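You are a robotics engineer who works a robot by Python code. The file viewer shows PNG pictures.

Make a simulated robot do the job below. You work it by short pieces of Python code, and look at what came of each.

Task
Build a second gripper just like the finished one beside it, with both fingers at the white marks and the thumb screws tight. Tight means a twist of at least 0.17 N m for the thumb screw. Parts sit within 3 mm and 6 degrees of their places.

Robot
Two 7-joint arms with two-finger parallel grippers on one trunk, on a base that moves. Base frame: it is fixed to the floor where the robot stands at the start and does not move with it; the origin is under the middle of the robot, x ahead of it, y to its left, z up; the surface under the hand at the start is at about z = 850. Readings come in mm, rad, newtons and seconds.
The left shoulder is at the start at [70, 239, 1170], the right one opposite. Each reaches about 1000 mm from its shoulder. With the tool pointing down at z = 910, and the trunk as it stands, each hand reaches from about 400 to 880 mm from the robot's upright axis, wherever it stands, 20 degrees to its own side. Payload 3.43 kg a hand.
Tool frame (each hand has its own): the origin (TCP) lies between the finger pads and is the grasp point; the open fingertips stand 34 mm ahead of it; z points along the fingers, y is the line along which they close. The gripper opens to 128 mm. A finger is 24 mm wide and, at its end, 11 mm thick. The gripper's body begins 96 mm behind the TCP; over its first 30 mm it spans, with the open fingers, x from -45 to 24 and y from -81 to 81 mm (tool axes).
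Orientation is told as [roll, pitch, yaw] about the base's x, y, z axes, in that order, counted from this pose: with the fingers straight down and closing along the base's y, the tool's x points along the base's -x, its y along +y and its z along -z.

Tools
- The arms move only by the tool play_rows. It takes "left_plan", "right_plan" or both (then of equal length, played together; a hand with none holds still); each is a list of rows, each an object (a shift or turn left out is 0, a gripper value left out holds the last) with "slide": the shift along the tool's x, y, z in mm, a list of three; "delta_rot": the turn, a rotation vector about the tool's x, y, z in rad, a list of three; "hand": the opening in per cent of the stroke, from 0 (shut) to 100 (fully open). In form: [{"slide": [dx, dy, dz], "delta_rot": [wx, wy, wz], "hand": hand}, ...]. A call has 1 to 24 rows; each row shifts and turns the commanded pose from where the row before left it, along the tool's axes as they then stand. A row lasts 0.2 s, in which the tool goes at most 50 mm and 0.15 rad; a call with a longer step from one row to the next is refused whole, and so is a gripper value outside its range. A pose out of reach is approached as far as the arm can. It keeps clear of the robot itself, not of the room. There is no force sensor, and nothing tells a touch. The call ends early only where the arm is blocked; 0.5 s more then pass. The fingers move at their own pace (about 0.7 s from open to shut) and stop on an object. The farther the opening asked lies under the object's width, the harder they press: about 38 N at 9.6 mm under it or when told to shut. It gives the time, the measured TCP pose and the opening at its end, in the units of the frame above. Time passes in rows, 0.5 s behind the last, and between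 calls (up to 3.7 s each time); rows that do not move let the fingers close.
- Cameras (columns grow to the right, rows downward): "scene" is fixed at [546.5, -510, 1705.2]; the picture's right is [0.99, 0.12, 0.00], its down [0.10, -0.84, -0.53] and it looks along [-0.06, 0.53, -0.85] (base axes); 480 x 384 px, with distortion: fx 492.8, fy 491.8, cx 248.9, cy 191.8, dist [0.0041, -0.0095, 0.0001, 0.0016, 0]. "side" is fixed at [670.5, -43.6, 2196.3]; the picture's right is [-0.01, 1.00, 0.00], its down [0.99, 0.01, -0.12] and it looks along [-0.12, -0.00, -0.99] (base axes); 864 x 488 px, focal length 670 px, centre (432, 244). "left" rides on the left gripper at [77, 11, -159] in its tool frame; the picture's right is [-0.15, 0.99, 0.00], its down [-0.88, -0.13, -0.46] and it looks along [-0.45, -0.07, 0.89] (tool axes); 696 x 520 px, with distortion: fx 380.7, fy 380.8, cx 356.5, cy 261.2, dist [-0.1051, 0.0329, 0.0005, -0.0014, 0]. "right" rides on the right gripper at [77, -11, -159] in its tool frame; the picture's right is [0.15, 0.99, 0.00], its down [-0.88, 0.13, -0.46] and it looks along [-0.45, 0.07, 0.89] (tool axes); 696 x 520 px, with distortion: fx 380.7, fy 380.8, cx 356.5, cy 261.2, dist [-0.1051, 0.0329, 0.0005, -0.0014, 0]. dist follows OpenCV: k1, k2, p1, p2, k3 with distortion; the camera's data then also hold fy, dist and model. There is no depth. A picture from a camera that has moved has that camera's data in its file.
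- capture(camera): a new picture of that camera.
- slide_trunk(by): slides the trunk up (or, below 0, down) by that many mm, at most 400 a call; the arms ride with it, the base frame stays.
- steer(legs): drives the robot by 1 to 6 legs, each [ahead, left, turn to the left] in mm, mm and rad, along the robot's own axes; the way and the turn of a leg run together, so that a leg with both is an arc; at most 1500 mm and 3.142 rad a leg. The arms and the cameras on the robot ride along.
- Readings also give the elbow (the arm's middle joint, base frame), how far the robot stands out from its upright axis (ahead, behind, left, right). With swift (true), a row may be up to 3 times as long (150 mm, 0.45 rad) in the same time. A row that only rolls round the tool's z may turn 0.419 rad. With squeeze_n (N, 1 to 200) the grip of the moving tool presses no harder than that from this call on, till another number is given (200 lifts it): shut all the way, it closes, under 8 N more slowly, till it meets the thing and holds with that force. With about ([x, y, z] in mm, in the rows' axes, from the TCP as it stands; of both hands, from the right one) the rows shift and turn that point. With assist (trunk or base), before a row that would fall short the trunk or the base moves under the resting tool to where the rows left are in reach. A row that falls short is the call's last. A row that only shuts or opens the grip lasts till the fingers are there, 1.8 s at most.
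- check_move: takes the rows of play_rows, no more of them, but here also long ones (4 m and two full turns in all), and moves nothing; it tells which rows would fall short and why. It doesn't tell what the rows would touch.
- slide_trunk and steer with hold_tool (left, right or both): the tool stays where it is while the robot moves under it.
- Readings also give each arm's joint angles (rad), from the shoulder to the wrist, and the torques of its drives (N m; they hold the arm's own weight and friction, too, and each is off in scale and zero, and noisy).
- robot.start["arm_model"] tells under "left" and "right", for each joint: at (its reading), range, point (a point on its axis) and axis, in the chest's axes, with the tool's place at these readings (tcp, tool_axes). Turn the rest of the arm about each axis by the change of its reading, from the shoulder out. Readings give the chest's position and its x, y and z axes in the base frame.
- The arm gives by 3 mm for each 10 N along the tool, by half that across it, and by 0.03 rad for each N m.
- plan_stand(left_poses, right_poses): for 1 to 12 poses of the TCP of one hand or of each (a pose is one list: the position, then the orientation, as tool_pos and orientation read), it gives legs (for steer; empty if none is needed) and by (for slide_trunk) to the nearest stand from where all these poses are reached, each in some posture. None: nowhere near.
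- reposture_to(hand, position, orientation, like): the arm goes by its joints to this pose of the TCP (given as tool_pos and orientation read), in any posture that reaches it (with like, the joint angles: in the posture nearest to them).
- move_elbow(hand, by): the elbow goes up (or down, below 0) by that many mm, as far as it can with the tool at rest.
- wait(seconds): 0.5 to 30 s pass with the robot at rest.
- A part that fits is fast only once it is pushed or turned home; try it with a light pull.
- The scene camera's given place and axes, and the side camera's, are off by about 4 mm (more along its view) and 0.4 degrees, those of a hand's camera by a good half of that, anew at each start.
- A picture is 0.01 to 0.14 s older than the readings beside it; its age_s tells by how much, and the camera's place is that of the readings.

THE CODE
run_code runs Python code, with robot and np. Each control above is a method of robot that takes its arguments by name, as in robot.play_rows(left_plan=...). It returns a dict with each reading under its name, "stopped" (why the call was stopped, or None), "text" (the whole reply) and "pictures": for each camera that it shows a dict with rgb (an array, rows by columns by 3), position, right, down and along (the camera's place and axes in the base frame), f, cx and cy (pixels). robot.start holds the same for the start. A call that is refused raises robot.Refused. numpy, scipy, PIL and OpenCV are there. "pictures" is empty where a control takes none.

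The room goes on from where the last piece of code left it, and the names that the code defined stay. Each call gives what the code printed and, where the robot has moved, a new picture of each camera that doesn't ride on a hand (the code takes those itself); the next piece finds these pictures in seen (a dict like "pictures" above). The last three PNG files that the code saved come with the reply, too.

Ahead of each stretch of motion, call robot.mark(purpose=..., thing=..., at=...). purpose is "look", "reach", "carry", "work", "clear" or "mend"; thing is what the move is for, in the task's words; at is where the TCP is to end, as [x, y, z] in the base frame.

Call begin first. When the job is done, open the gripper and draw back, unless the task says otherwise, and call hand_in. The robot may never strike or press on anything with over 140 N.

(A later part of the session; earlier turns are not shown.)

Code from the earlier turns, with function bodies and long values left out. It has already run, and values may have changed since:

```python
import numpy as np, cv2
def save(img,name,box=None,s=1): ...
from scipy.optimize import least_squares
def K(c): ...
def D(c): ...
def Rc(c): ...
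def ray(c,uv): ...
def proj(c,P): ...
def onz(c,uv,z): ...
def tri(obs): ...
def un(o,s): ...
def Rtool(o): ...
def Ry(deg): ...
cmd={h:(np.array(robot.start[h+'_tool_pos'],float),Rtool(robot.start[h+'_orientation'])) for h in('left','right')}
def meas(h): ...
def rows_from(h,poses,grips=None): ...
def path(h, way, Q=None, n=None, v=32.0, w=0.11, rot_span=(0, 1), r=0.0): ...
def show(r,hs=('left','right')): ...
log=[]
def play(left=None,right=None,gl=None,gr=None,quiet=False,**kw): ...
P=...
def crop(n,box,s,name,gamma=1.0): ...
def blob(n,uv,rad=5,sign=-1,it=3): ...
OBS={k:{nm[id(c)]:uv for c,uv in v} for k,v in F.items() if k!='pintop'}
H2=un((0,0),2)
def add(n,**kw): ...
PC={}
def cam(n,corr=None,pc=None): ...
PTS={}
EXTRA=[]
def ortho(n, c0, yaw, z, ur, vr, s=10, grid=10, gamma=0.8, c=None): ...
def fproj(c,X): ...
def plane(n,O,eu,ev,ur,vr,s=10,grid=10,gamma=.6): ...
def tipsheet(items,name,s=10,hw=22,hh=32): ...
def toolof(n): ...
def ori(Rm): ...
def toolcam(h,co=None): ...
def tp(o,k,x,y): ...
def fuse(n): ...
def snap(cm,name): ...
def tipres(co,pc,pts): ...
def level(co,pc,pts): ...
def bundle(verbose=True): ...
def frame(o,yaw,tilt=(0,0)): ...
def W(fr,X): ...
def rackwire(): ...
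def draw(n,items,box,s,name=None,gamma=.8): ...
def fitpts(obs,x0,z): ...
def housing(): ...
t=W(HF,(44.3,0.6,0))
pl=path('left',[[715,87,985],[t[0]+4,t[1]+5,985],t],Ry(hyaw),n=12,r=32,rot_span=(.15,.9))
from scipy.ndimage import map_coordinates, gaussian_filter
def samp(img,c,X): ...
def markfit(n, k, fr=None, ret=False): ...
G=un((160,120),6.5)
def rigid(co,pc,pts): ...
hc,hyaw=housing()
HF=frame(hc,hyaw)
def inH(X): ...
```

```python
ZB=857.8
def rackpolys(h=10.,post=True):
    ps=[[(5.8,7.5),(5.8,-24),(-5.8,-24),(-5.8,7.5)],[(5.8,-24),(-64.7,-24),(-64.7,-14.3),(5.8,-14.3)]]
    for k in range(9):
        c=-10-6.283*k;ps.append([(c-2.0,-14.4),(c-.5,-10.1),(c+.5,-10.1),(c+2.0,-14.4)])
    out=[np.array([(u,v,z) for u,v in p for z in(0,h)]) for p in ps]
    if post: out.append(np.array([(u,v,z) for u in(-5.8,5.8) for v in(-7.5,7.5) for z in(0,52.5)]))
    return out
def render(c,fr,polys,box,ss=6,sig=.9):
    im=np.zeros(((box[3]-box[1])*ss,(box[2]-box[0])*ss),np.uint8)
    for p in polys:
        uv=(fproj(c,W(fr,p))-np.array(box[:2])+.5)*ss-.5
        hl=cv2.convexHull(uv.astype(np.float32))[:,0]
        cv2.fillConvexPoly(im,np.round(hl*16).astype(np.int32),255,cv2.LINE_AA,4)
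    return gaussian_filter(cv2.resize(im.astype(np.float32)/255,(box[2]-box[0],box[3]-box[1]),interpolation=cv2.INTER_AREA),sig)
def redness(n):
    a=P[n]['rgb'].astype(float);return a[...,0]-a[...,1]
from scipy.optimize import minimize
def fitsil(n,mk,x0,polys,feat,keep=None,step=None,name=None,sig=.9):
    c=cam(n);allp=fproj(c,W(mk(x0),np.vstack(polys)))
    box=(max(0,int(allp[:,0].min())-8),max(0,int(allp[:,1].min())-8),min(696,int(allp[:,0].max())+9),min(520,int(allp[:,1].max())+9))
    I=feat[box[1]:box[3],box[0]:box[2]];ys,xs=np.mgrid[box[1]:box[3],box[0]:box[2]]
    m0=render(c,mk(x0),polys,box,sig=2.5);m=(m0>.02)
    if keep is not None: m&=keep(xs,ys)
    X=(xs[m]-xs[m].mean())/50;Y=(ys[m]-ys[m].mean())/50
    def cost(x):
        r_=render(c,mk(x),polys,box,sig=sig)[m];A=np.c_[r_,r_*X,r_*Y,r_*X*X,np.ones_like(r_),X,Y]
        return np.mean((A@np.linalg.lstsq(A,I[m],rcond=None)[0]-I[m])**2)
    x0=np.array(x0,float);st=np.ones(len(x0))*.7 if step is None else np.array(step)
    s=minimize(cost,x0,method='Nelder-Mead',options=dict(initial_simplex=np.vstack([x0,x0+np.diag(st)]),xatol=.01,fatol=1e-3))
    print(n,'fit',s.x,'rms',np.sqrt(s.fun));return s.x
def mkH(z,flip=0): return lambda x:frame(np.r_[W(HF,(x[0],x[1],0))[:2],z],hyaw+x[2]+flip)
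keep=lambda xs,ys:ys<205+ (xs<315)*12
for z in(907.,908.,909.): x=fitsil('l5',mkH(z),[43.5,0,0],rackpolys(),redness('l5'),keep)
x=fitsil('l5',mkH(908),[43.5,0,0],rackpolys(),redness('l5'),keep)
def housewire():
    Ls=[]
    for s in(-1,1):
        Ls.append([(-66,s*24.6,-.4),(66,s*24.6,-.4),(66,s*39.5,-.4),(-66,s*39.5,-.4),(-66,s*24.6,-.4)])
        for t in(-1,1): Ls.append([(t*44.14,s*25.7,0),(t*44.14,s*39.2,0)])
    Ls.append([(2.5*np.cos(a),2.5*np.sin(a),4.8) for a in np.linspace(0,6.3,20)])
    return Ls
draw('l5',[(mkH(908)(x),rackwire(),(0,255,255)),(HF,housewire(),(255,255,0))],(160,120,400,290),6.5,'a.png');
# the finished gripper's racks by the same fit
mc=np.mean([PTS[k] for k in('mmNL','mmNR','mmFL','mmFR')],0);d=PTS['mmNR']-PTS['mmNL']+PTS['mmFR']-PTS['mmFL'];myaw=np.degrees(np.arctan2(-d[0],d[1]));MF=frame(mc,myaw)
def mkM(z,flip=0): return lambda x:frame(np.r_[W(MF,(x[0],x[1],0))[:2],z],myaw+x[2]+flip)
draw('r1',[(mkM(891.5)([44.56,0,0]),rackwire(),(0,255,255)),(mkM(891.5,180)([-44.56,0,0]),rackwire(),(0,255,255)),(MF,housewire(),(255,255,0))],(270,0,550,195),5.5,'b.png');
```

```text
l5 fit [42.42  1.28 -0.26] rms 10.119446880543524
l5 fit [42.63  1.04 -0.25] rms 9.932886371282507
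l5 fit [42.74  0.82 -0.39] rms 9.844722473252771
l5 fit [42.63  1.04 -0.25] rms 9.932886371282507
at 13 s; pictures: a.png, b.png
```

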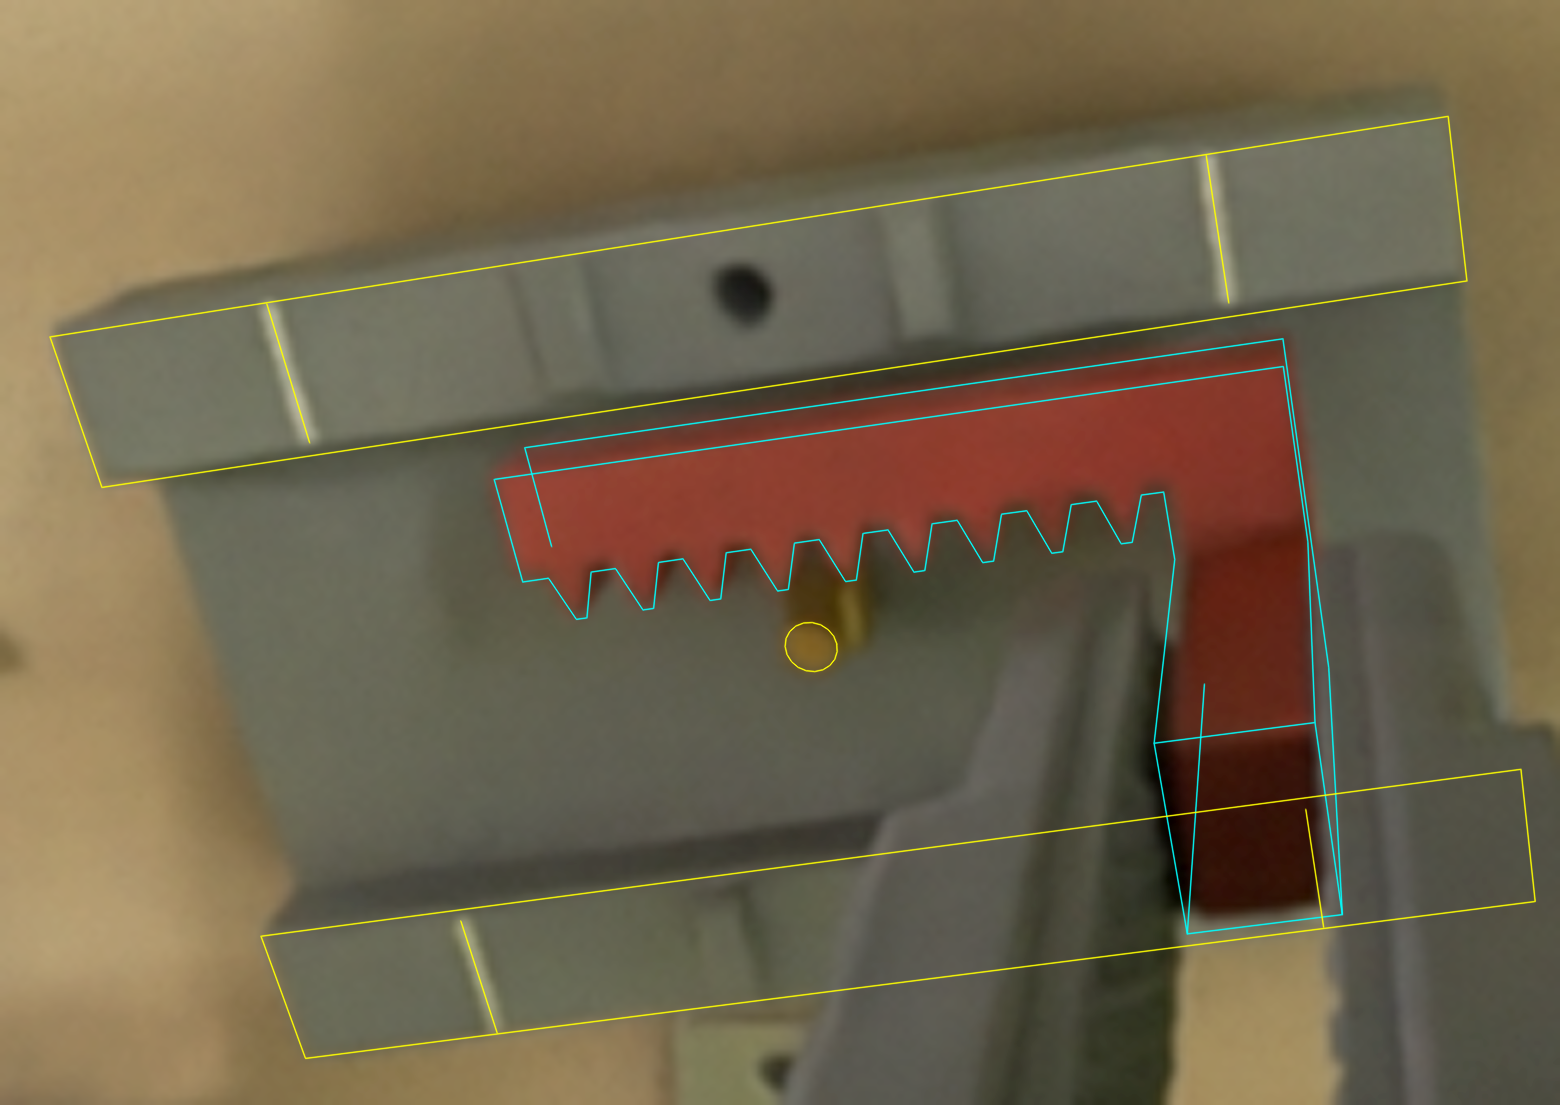

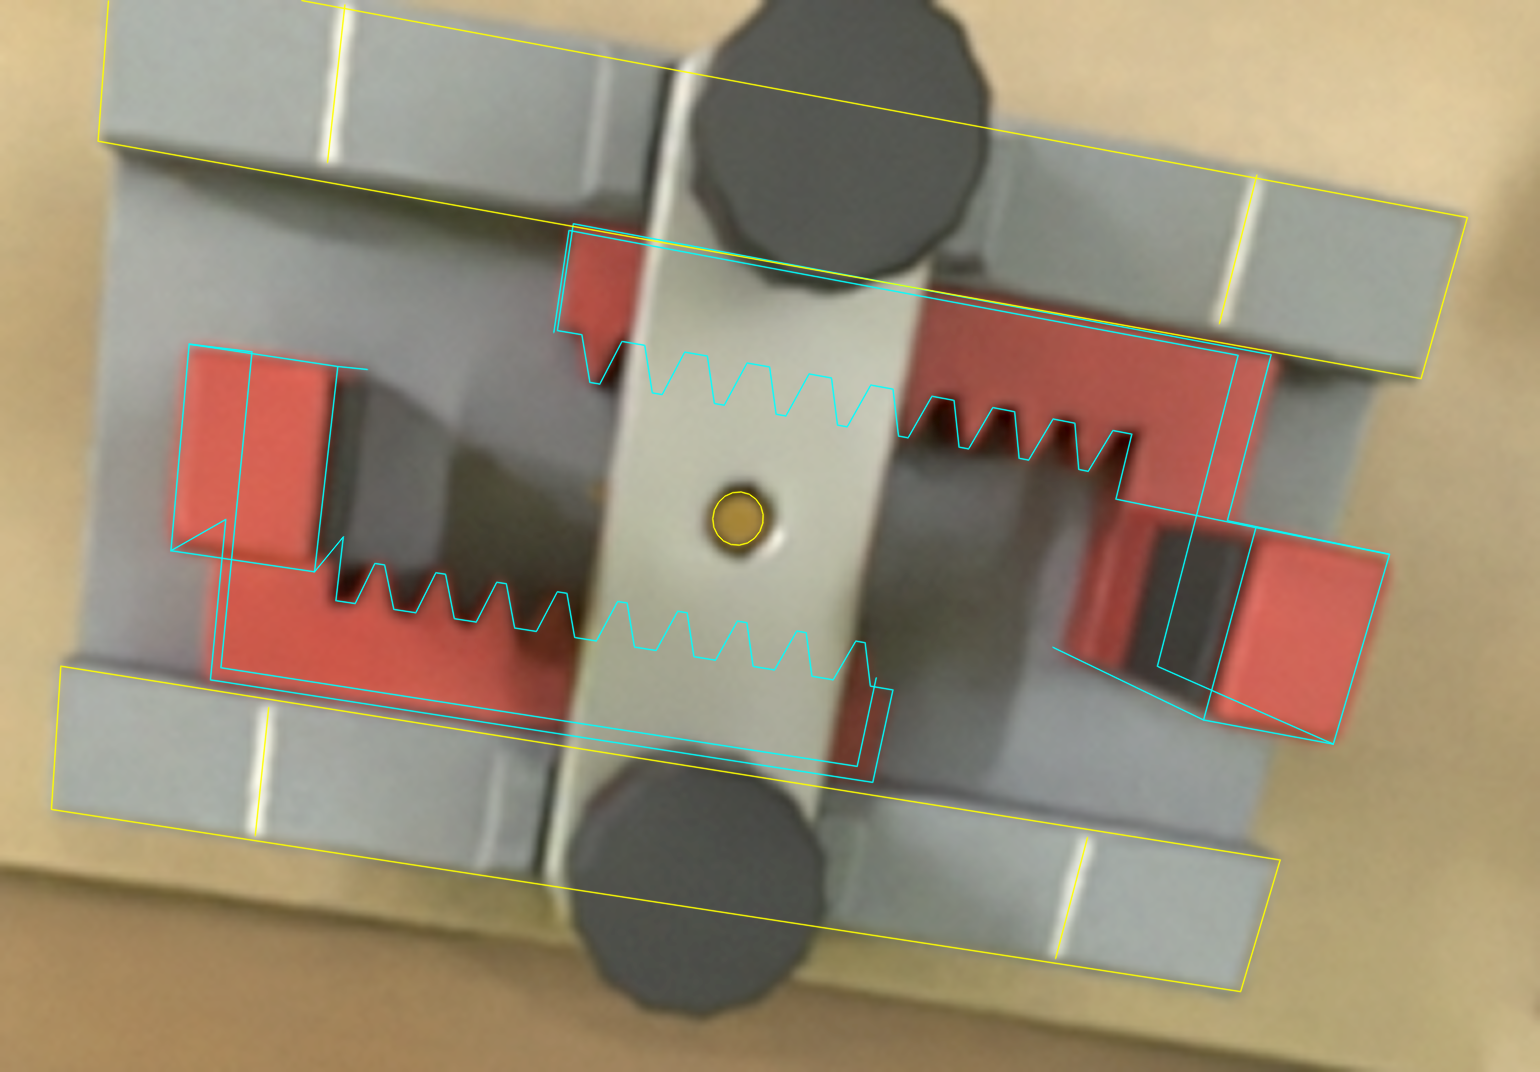

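```python
def shift(n0,n1,uv,h=14,sr=14):
    a=P[n0]['rgb'].astype(np.float32);b=P[n1]['rgb'].astype(np.float32);u,v=int(round(uv[0])),int(round(uv[1]))
    t=a[max(0,v-h):v+h+1,max(0,u-h):u+h+1];y0,x0=max(0,v-h-sr),max(0,u-h-sr)
    m=cv2.matchTemplate(b[y0:v+h+sr+1,x0:u+h+sr+1],t,cv2.TM_CCOEFF_NORMED);j,i=np.unravel_index(m.argmax(),m.shape)
    f=lambda a,b,c:.5*(a-c)/(a-2*b+c)
    dx=f(*m[j,i-1:i+2]) if 0<i<m.shape[1]-1 else 0;dy=f(*m[j-1:j+2,i]) if 0<j<m.shape[0]-1 else 0
    return np.array([x0+i+dx-max(0,u-h),y0+j+dy-max(0,v-h)])
for k in('gear','mkFR','strN','brdNR','postA'):
    uv=OBS[k]['l3'];add('l4',**{k:tuple(np.array(uv)+shift('l3','l4',uv))})
OBS['postA'].pop('l5')
bundle([])
def toolest(n):
    c=cam(n);t=toolcam(c['hand']);Rm=Rc(c).T@Rc(t);return np.array(c['position'])-Rm@t['position'],Rm
for n in('l1','l2','l3','l4','l5'): print(n,toolest(n)[0],ori(toolest(n)[1]),P[n].get('cmd',[0])[0])
for r in log: print(r['left_joint angles'],r['chest position'],r['left_tool_pos'])
```

```text
left [ 2.49  0.78 -0.97 -0.01 -0.17  0.13]
right [ 1.65  1.97  2.25  0.3  -0.01 -0.04]
side [ 0.36 -1.36 -2.61 -0.01  0.11 -0.19]
scene [ 2.69  2.17 -0.06  0.1  -0.46  0.05]
l1 [700.92 160.91 966.66] [  0.06  -0.06 -12.15] 0
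l2 [770.36 156.4  918.89] [ 0.01 -0.04  7.06] [768.4 158.2 919. ]
l3 [717.57  88.56 919.19] [-0.05  0.28 24.49] [717.   90.8 919. ]
l4 [717.07  90.68 918.22] [ 0.06  0.14 24.46] [717.6  90.  919. ]
l5 [631.98 -20.4  968.95] [  0.11   0.23 -12.28] [633.1  -18.88 969.  ]
[1.641, 0.482, -1.593, 1.401, -1.517, 1.587, -2.433] [6.4, -0.0, 1171.1] [701.0, 160.1, 967.0]
[1.573, 0.333, -1.613, 1.037, -1.553, 1.531, -2.318] [6.6, -0.1, 1171.1] [770.1, 155.4, 919.1]
[1.595, 0.316, -1.642, 1.26, -1.529, 1.513, -1.773] [5.8, -0.8, 1167.3] [718.5, 88.4, 919.0]
[1.595, 0.319, -1.644, 1.262, -1.531, 1.515, -1.775] [5.7, -0.8, 1167.3] [715.3, 90.9, 917.4]
[1.653, 0.199, -1.583, 1.47, -1.494, 1.581, -2.086] [5.5, -1.3, 1167.3] [631.9, -20.4, 968.5]
at 13 s; pictures: none, as the robot has not moved
```

```python
x=robot.capture(camera='left');c=x['pictures']['left'];P['tmp']=dict(c,hand='left');print(c['position'],c['age_s'])
for k in('mkNL','mkNR','holeN','gear'): print(k,shift('l5','tmp',OBS[k]['l5']))
```

```text
[ 560.1    5.8 1128.3] 0.121
mkNL [0.01 0.  ]
mkNR [0.   0.05]
holeN [0.04 0.01]
gear [-0.  0.]
at 13 s; pictures: none, as the robot has not moved
```

```python
def dH(du,dv,dz): return HF[1]@np.array([du,dv,dz])
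cmd['left']=toolest('l5')[0],cmd['left'][1]
p0=cmd['left'][0].copy();Q=cmd['left'][1]
pl=[(p0+dH(1.3,-.1,-3),Q),(p0+dH(2,-.2,-8),Q),(p0+dH(2,-.7,-12.5),Q),(p0+dH(2,-1.1,-15),Q)]
r=play(pl)
def look(n,h='left',keys=('mkNL','mkNR','mkFL','mkFR'),holes=(),verbose=False):
    # new picture; its pose refined on the base's marks and holes
    snap(h,n);return locate(n,keys,holes)
def locate(n,keys,holes=()):
    PC[n]=np.zeros(6)
    for it in range(2):
        ob={k:markfit(n,k) for k in keys}
        for k in holes: ob[k]=blob(n,fproj(cam(n),PTS[k])[0],9)
        X=np.array([PTS[k] for k in ob]);uv=np.array(list(ob.values()))
        s=least_squares(lambda x:np.r_[((fproj(cam(n,None,{n:x}),X)-uv)/.25).ravel(),x/np.array([.6,.6,.6,.09,.09,.09])],PC[n]);PC[n]=s.x
    add(n,**ob);print(n,'pc',PC[n],'res',(s.fun[:-6]*.25),'tool',toolest(n)[0],'inH',inH(toolest(n)[0]),ori(toolest(n)[1]))
look('l6',keys=('mkNL','mkNR','mkFL'),holes=('holeN',))
zb=toolest('l6')[0][2]-60.6
x=fitsil('l6',mkH(zb),[44.5,0,0],rackpolys(),redness('l6'),keep);print(zb)
draw('l6',[(mkH(zb)(x),rackwire(),(0,255,255)),(HF,housewire(),(255,255,0))],(150,130,400,300),6,'a.png');
```

```text
left t 14.1 pos [631.9 -16.  952.8] ori [ -0.06   0.   -12.2 ] w 13.1 err [ 0.57  2.21 -1.15] rerr [-0.06  0.01  0.17] 
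  q [ 1.63  0.21 -1.59  1.48 -1.51  1.56 -2.08] tau [25.1  -0.54 11.42 -2.38  0.14  0.04  0.05]
l6 pc [-0.27  0.19 -0.34  0.01  0.01  0.  ] res [ 0.03 -0.44  0.12 -0.02  0.21  0.18 -0.37  0.3 ] tool [631.82 -16.42 953.92] inH [46.46 -1.27 51.  ] [ -0.04  -0.03 -12.21]
l6 fit [46.39  1.97 -0.24] rms 12.69266837902725
893.320201156094
at 14 s; pictures: scene, side, a.png
```

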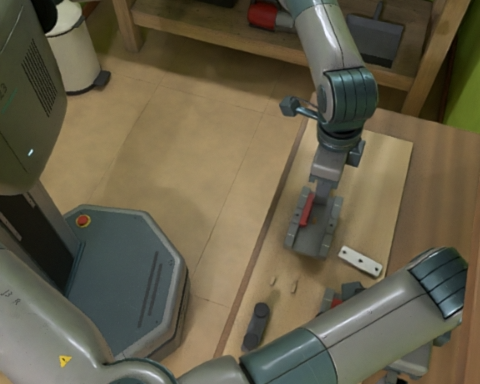

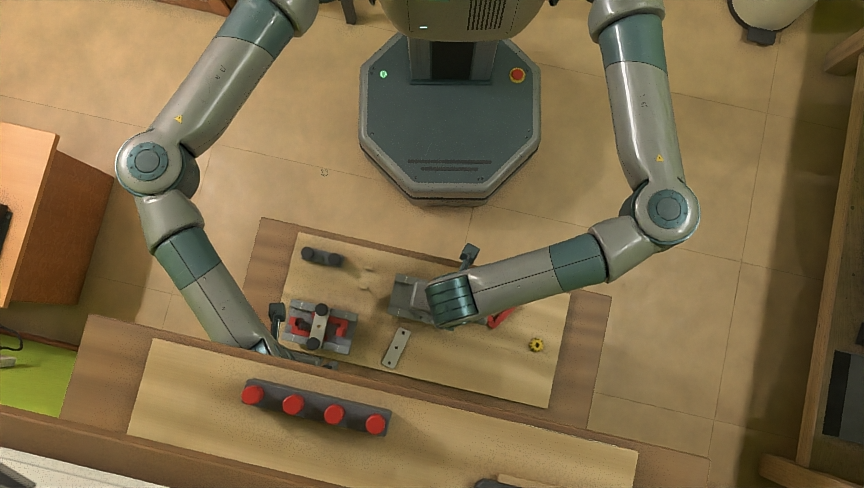

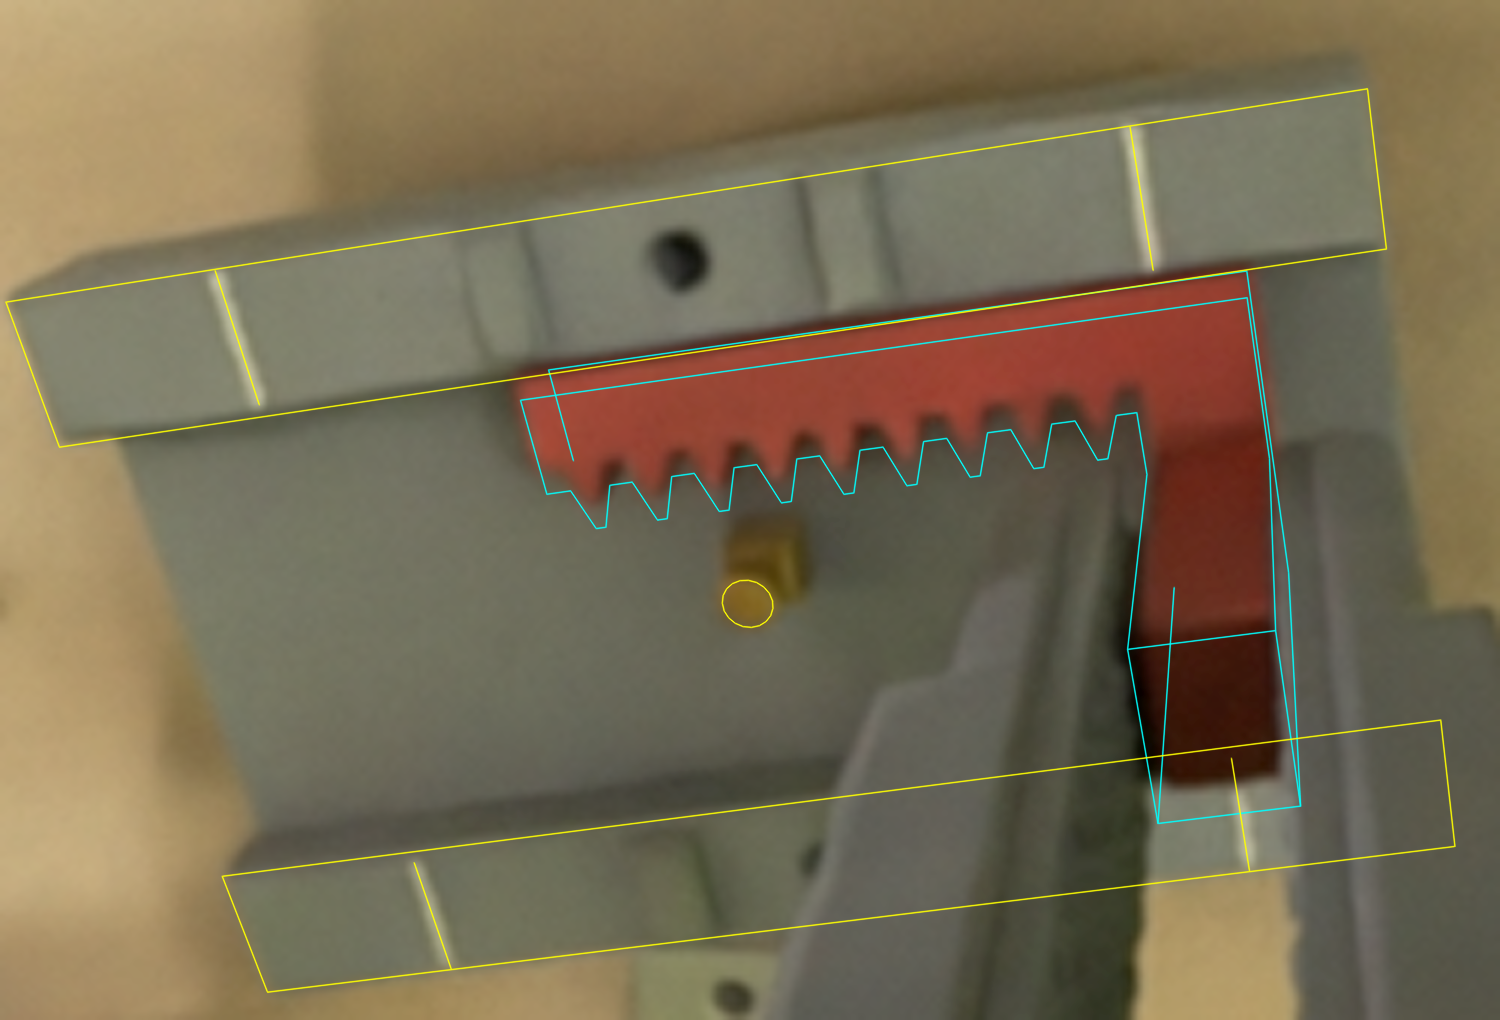

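```python
def keepH(n,z,fn):
    c=cam(n)
    def k(xs,ys):
        p=cv2.undistortPoints(np.c_[xs.ravel(),ys.ravel()].astype(float)[:,None],K(c),D(c))[:,0]
        d=np.c_[p,np.ones(len(p))]@Rc(c);o=np.array(c['position']);X=o+d*((z-o[2])/d[:,2])[:,None];h=inH(X)
        return fn(h[:,0],h[:,1]).reshape(xs.shape)
    return k
x=fitsil('l6',mkH(zb),[46.4,0,0],rackpolys(),redness('l6'),keepH('l6',zb+10,lambda u,v:(v>-20)&(v<-7)))
x5=fitsil('l5',mkH(908.3),[42.6,1,0],rackpolys(),redness('l5'),keepH('l5',918,lambda u,v:(v>-20)&(v<-7)))
print(inH(toolest('l5')[0]))
draw('l6',[(mkH(zb)(x),rackwire(),(0,255,255))],(220,160,380,260),9,'a.png');
```

```text
l6 fit [46.38 -0.82 -0.11] rms 6.536746644446484
l5 fit [42.72 -0.02 -0.13] rms 5.986868828744814
[42.61 -0.26 66.03]
at 14 s; pictures: a.png
```

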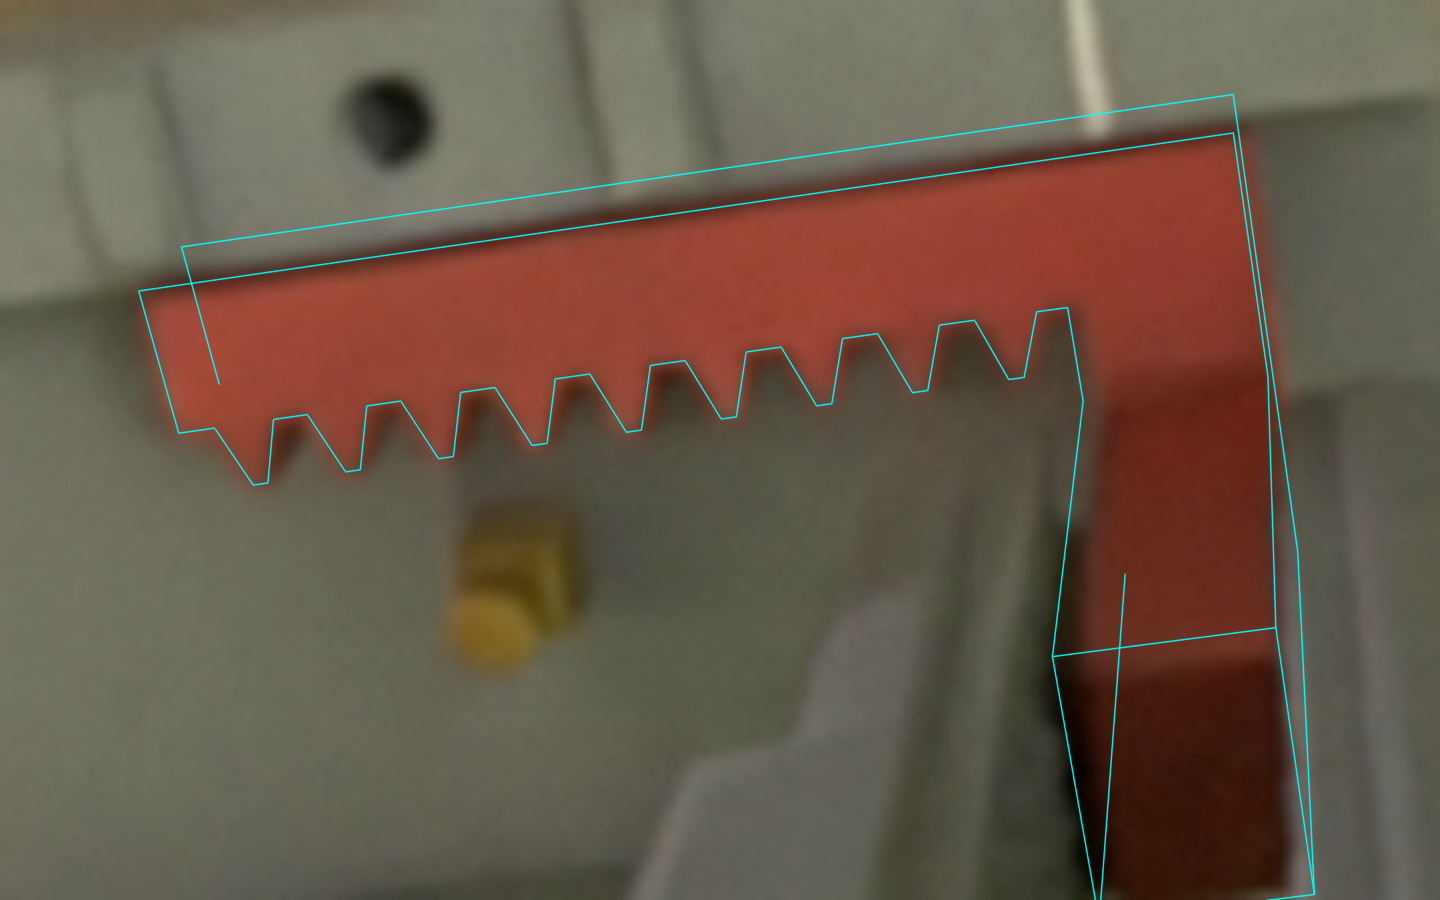

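```python
cmd['left']=toolest('l6')[0],cmd['left'][1]
p0=cmd['left'][0].copy();Q=cmd['left'][1]
r=play([(p0+dH(-1.7,.2,-.8),Q),(p0+dH(-1.7,.2,-2.3),Q)])
look('l7',keys=('mkNL','mkNR','mkFL'),holes=('holeN',))
zb=toolest('l7')[0][2]-60.6;print(zb)
x=fitsil('l7',mkH(zb),[44.7,-.5,0],rackpolys(),redness('l7'),keepH('l7',zb+10,lambda u,v:(v>-20)&(v<-7)))
draw('l7',[(mkH(zb)(x),rackwire(),(0,255,255))],(220,160,380,260),9,'a.png');
```

```text
left t 14.8 pos [631.6 -18.3 950.6] ori [ -0.06   0.11 -12.2 ] w 13.1 err [-0.05 -0.18 -1.02] rerr [-0.03  0.12  0.17] 
  q [ 1.63  0.21 -1.59  1.48 -1.51  1.56 -2.08] tau [24.6  -1.09 11.94 -1.87  0.19  0.05  0.  ]
l7 pc [-0.09  0.36 -0.4   0.03  0.03 -0.08] res [ 0.16 -0.42  0.34  0.08 -0.04  0.06 -0.47  0.31] tool [631.73 -17.81 952.22] inH [45.09 -1.06 49.3 ] [ -0.05   0.1  -12.24]
891.624248749307
l7 fit [44.93 -0.62 -0.25] rms 5.977447831207051
at 15 s; pictures: scene, side, a.png
```

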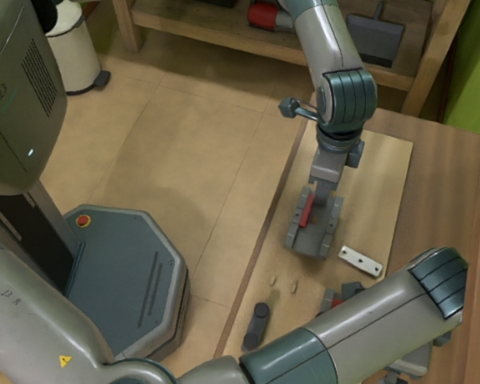

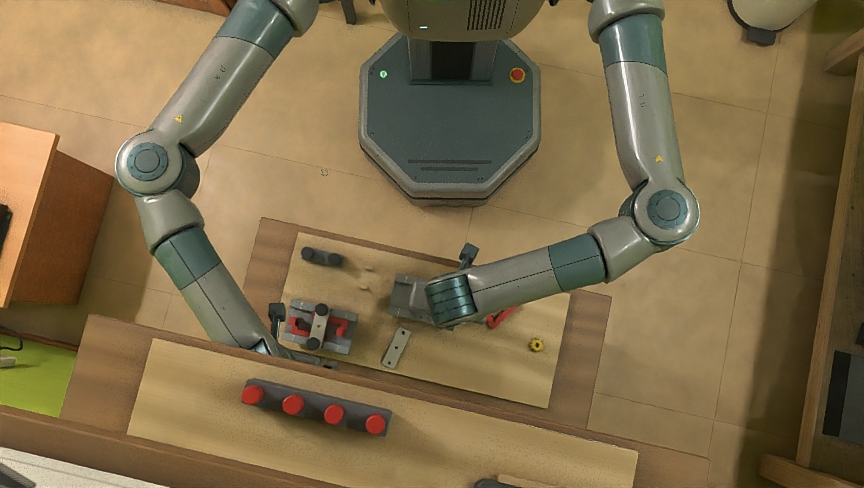

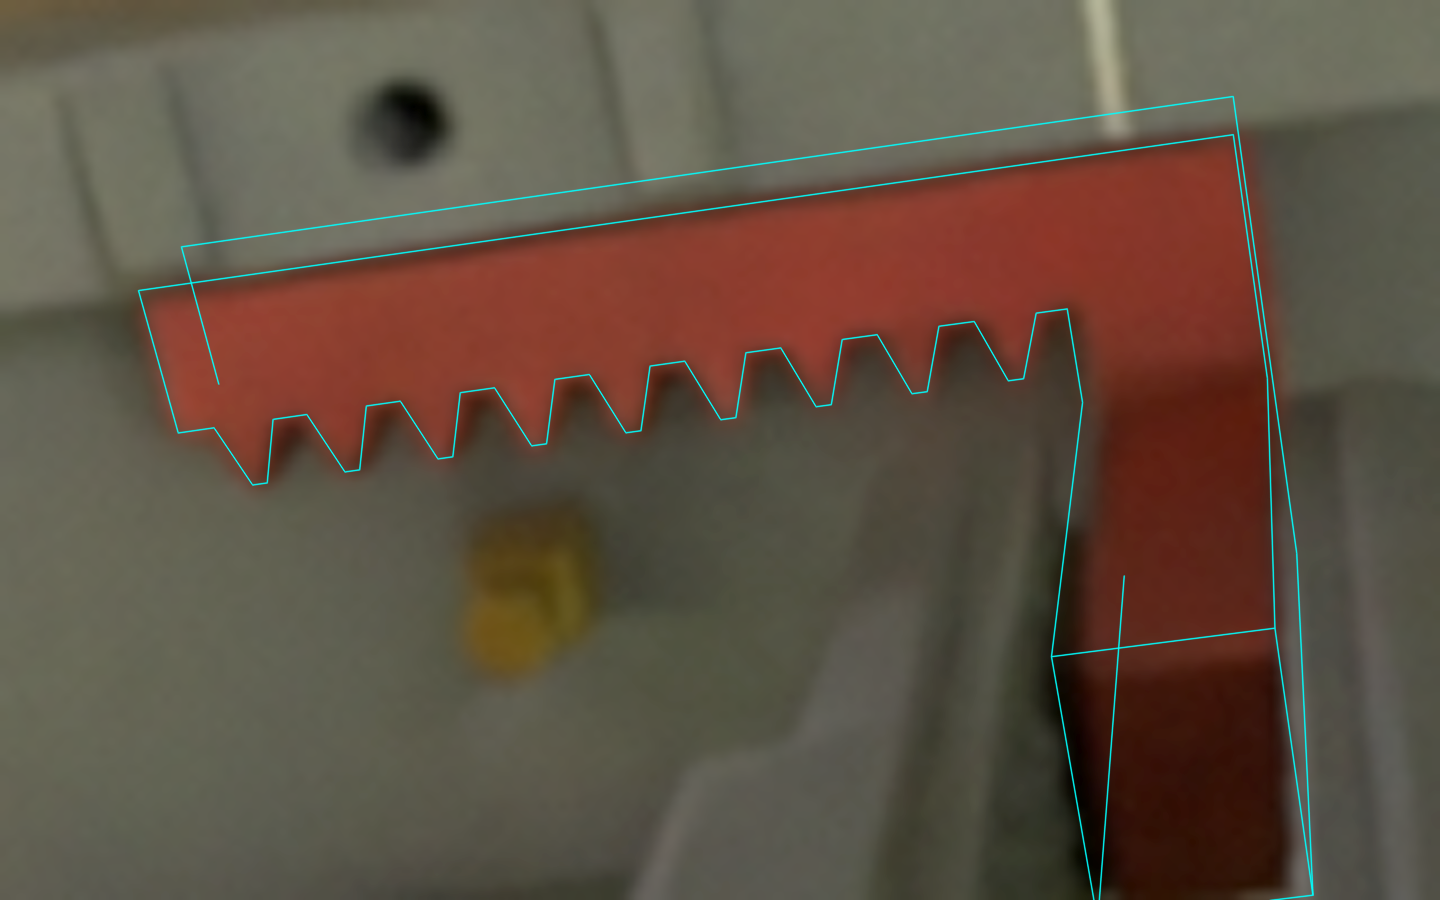

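```python
robot.mark(purpose='clear',thing='first finger (rack)',at=[632,-18,985])
p0,Q=cmd['left']
r=play([(p0,Q)],gl=36)
look('l8',keys=('mkNL','mkNR','mkFL'),holes=('holeN',))
ZF=891.3
xB=fitsil('l8',mkH(ZF),[44.7,-.5,0],rackpolys(),redness('l8'),keepH('l8',ZF+10,lambda u,v:(v>-20)&(v<-7)))
mkW=lambda x:frame([x[0],x[1],ZB],x[2])
for n in('l3','l8'): xA=fitsil(n,mkW,[654.8,61.3,223.5],rackpolys(post=False),redness(n),keepH(n,868,lambda u,v:u>137))
draw('l8',[(mkH(ZF)(xB),rackwire(),(0,255,255)),(mkW(xA),rackwire(),(0,255,255))],(220,80,640,280),3.6,'a.png');
```

```text
left t 15.4 pos [631.5 -18.4 950.5] ori [ -0.06   0.11 -12.2 ] w 36.0 err [-0.15 -0.28 -1.12] rerr [-0.03  0.12  0.17] 
  q [ 1.63  0.2  -1.59  1.48 -1.51  1.56 -2.08] tau [24.85 -1.6  12.23 -2.78  0.11  0.11 -0.04]
l8 pc [-0.29  0.21  0.17  0.    0.04 -0.11] res [ 0.18 -0.28  0.32  0.18 -0.09 -0.18 -0.45  0.27] tool [631.67 -18.21 951.5 ] inH [44.68 -1.04 48.57] [ -0.02   0.15 -12.27]
l8 fit [44.91 -0.77 -0.08] rms 6.077317704526462
l3 fit [654.59  61.76 223.72] rms 8.867282598200232
l8 fit [653.79  60.75 222.66] rms 18.2763016569525
at 15 s; pictures: scene, side, a.png
```

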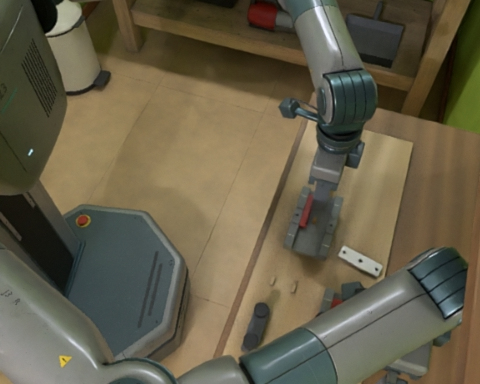

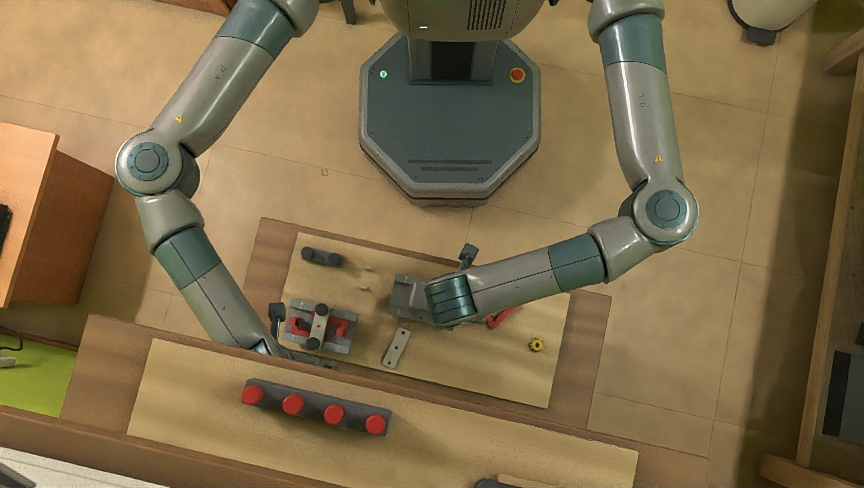

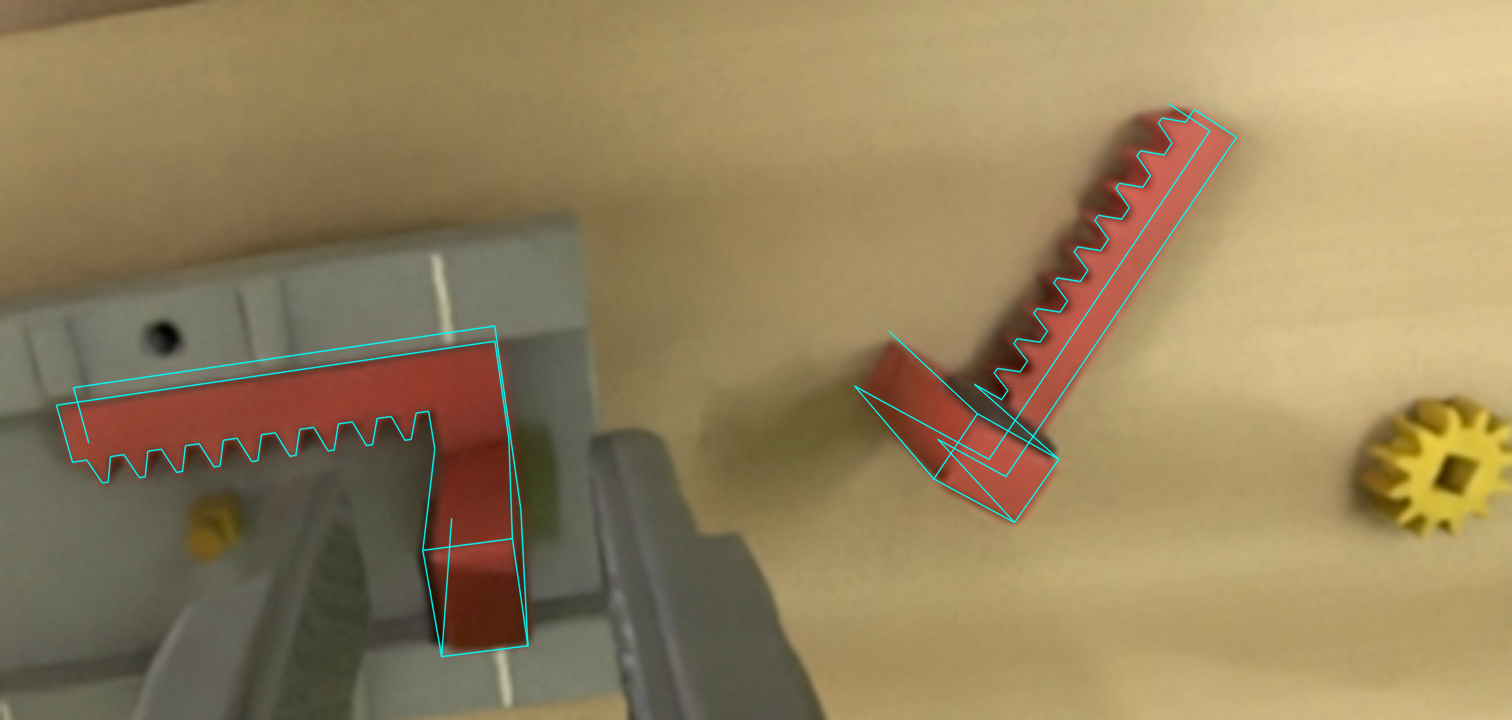

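```python
g=np.array([654.6,61.5,919])
robot.mark(purpose='reach',thing='second finger (rack)',at=list(map(float,g)))
p0,Q=cmd['left']
pl=path('left',[[p0[0],p0[1],1003],[g[0],g[1],990],g],Ry(43.7),n=15,r=20,rot_span=(.2,.82))
for q,Q in pl: print(q,ori(Q)[2])
r=play(pl)
snap('left','l9');print(P['l9']['tool'][0])
draw('l9',[(mkW([654.6,61.7,223.7]),rackwire(),(0,255,255))],(250,150,520,300),5.5,'a.png');save(P['l9']['rgb'],'l.png',None,1.5)
```

```text
[631.65 -18.12 959.21] -12.369543013872152
[631.65 -18.12 969.  ] -12.369543013872152
[631.65 -18.12 980.66] -12.369543013872152
[632.24 -16.07 993.53] -10.467063896077685
[ 635.52   -4.71 1000.27] -3.661011840869306
[639.7    9.8  998.44] 3.546972422323825
[644.    24.74 996.  ] 10.996116010307794
[648.36  39.84 993.54] 18.525646039888727
[652.43  53.97 988.47] 25.974789627872685
[654.47  61.04 975.58] 33.18277389106582
[654.6   61.5  961.23] 39.98882594627419
[654.6   61.5  948.04] 43.70000000000001
[654.6   61.5  936.38] 43.70000000000001
[654.6   61.5  926.59] 43.70000000000001
[654.6  61.5 919. ] 43.70000000000001
left t 18.9 pos [654.7  62.  918.3] ori [ 0.06 -0.17 43.6 ] w 36.0 err [ 0.1  0.5 -0.7] rerr [ 0.16 -0.08 -0.1 ] 
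  q [ 1.59  0.35 -1.64  1.51 -1.55  1.51 -1.23] tau [24.4  -1.59 12.22 -2.67 -0.06 -0.11  0.04]
[654.67  62.59 919.19]
at 19 s; pictures: scene, side, a.png, l.png
```

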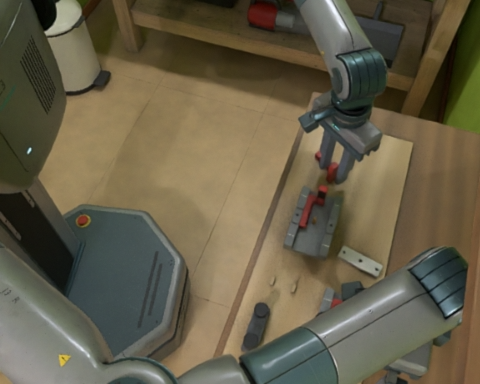

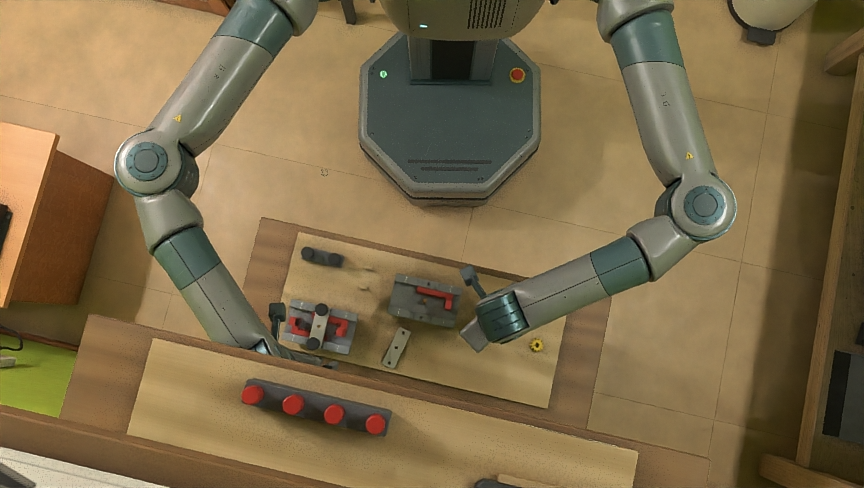

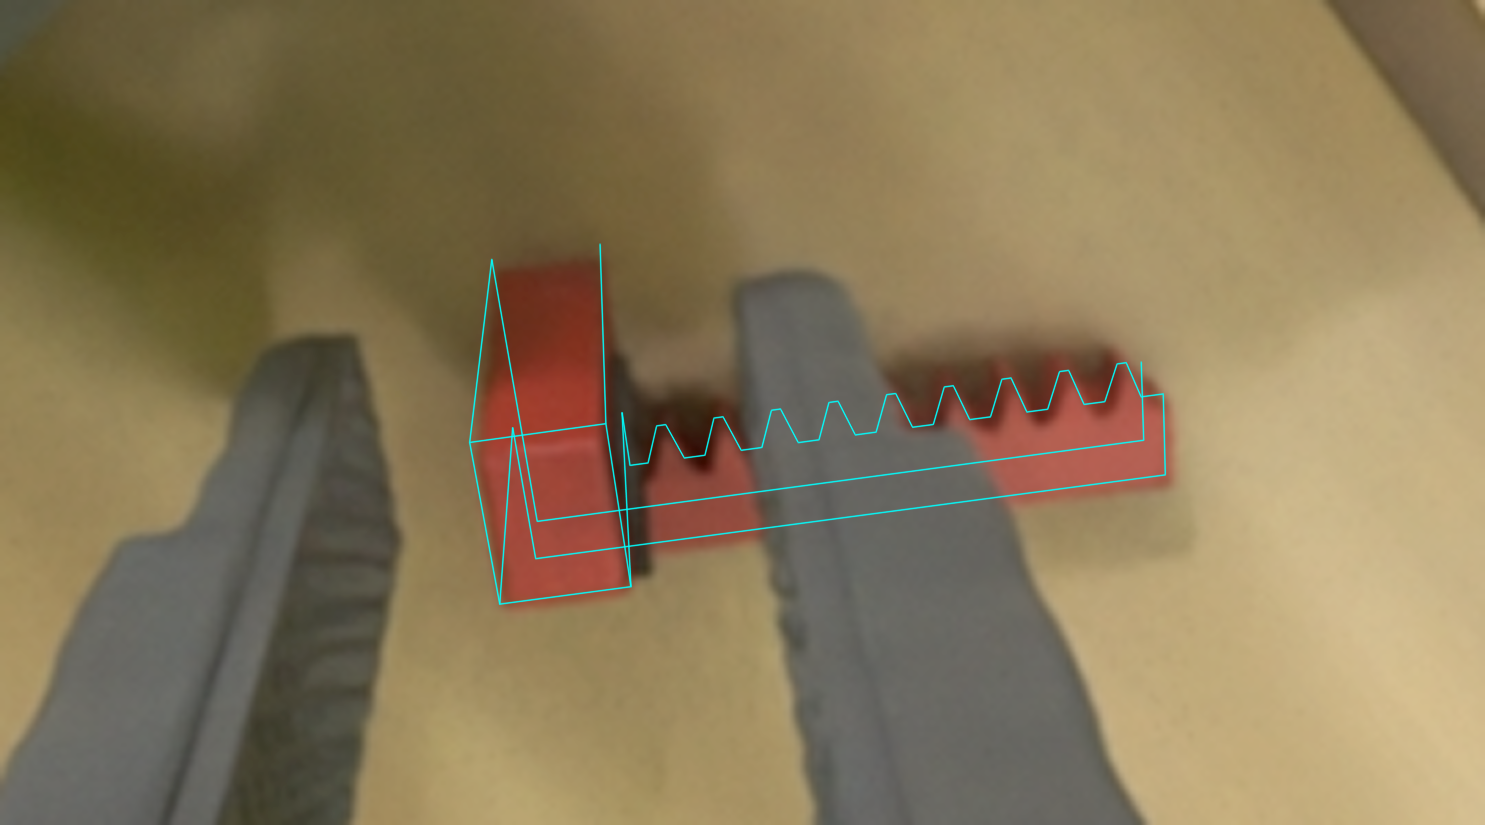

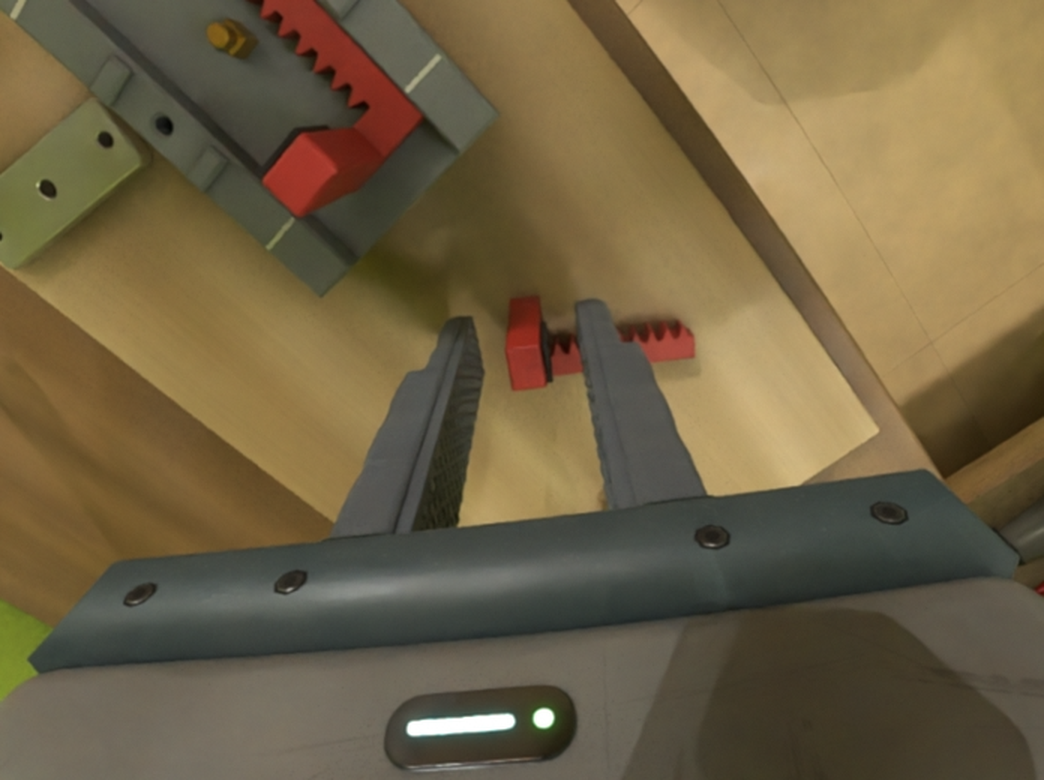

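```python
locate('l9',('mkNR','mkFR'),('holeF','strN','strM'))
add('l9',brdNR=(879/1.5-.17,431/1.5-.17))
add('l9',pin=(219/1.5-.17,33/1.5-.17))
crop('l9',(125,5,185,50),20,'a.png',.7)
OBS['pin'].pop('l9')
bundle(['mkNL','mkNR','mkFL','mkFR','holeN','holeF','strN','strM','strF','gear','brdNR'])
hc,hyaw=housing();HF=frame(hc,hyaw);print(hc,hyaw)
save(np.hstack([ortho(n,hc,hyaw,z,(-10,10),(-10,10),25,5,.7) for n,z in(('l9',900),('l8',900),('l6',900))]),'b.png')
```

```text
l9 pc [-1.14 -0.41 -0.19 -0.06 -0.   -0.11] res [ 0.09  0.2  -0.05 -0.01 -0.41 -0.1  -0.11 -0.06  0.45 -0.12] tool [654.8   61.3  919.08] inH [127.3    4.46  16.15] [ 0.22 -0.1  43.52]
left [ 2.33  0.7  -1.23  0.02 -0.2   0.09]
right [ 1.6   1.91  2.24  0.31 -0.03 -0.05]
side [ 0.38 -1.34 -2.66 -0.02  0.1  -0.19]
scene [ 2.56  2.39 -0.02  0.07 -0.46  0.04]
l0 [0.16 0.18 0.1  0.05 0.01 0.05]
l1 [ 0.09 -0.4   0.26  0.01 -0.04 -0.01]
l2 [ 0.1  -0.19 -0.01 -0.03 -0.03  0.03]
l3 [ 0.41  0.14 -0.58 -0.02  0.02 -0.04]
l4 [-0.79  0.06  0.38  0.08  0.07  0.01]
l5 [ 0.25 -0.04 -0.27 -0.11 -0.06 -0.01]
l6 [-0.1   0.05 -0.15  0.01  0.01  0.03]
l7 [ 0.03  0.17 -0.17  0.02  0.01 -0.02]
l8 [-0.11  0.04  0.13  0.    0.02 -0.04]
l9 [-0.59 -0.41 -0.07 -0.08  0.02  0.02]
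r0 [ 0.23 -0.06 -0.15  0.01 -0.06  0.01]
r1 [ 0.18 -0.04  0.22 -0.    0.01 -0.02]
holeN [590.87 -54.55 901.82] s0:0.2 c0:0.1 l0:0.4 r0:0.4 l5:0.2 l6:0.1 l7:0.2 l8:0.2
holeF [654.62 -68.66 901.87] s0:0.0 c0:0.4 l0:0.3 r0:0.5 l1:0.3 l3:0.1 l9:0.2
strN [ 684.48 -103.07  865.79] s0:0.2 c0:0.3 l0:0.1 r0:0.7 r1:0.1 l1:0.2 l3:0.3 l4:0.3 l9:0.1
strM [ 713.9  -116.68  865.85] s0:0.2 c0:0.3 l0:0.1 r0:0.5 r1:0.1 l1:0.3 l9:0.2
strF [ 743.5  -130.17  865.74] s0:0.1 c0:0.2 l0:0.2 r0:0.2 r1:0.1 l1:0.0
gear [705.75 159.76 868.43] s0:0.4 c0:0.2 l0:0.3 l1:0.1 l2:0.2 l3:0.3 l5:0.5 l4:0.3
mkNL [581.78 -97.98 902.96] s0:0.0 c0:0.4 l0:0.4 r0:0.4 l5:0.1 l6:0.2 l7:0.3 l8:0.2
mkNR [600.6  -11.71 903.01] s0:0.6 c0:0.5 l0:0.1 r0:0.8 l1:0.4 l5:0.5 l6:0.1 l7:0.2 l8:0.2 l9:0.3
mkFL [ 645.17 -111.8   902.94] s0:0.9 c0:0.1 l0:0.3 r0:0.5 r1:0.0 l5:0.4 l6:0.4 l7:0.2 l8:0.2
mkFR [664.02 -25.55 903.  ] s0:0.3 c0:0.3 l0:0.3 r0:0.4 l1:0.6 l3:0.1 l4:0.8 l9:0.1
brdNR [605.12 229.1  858.3 ] s0:0.6 c0:0.4 l0:0.2 l1:0.2 l3:0.1 l5:0.6 l4:0.2 l9:0.2
[622.89 -61.76 902.98] -12.316007842957225
at 19 s; pictures: a.png, b.png
```

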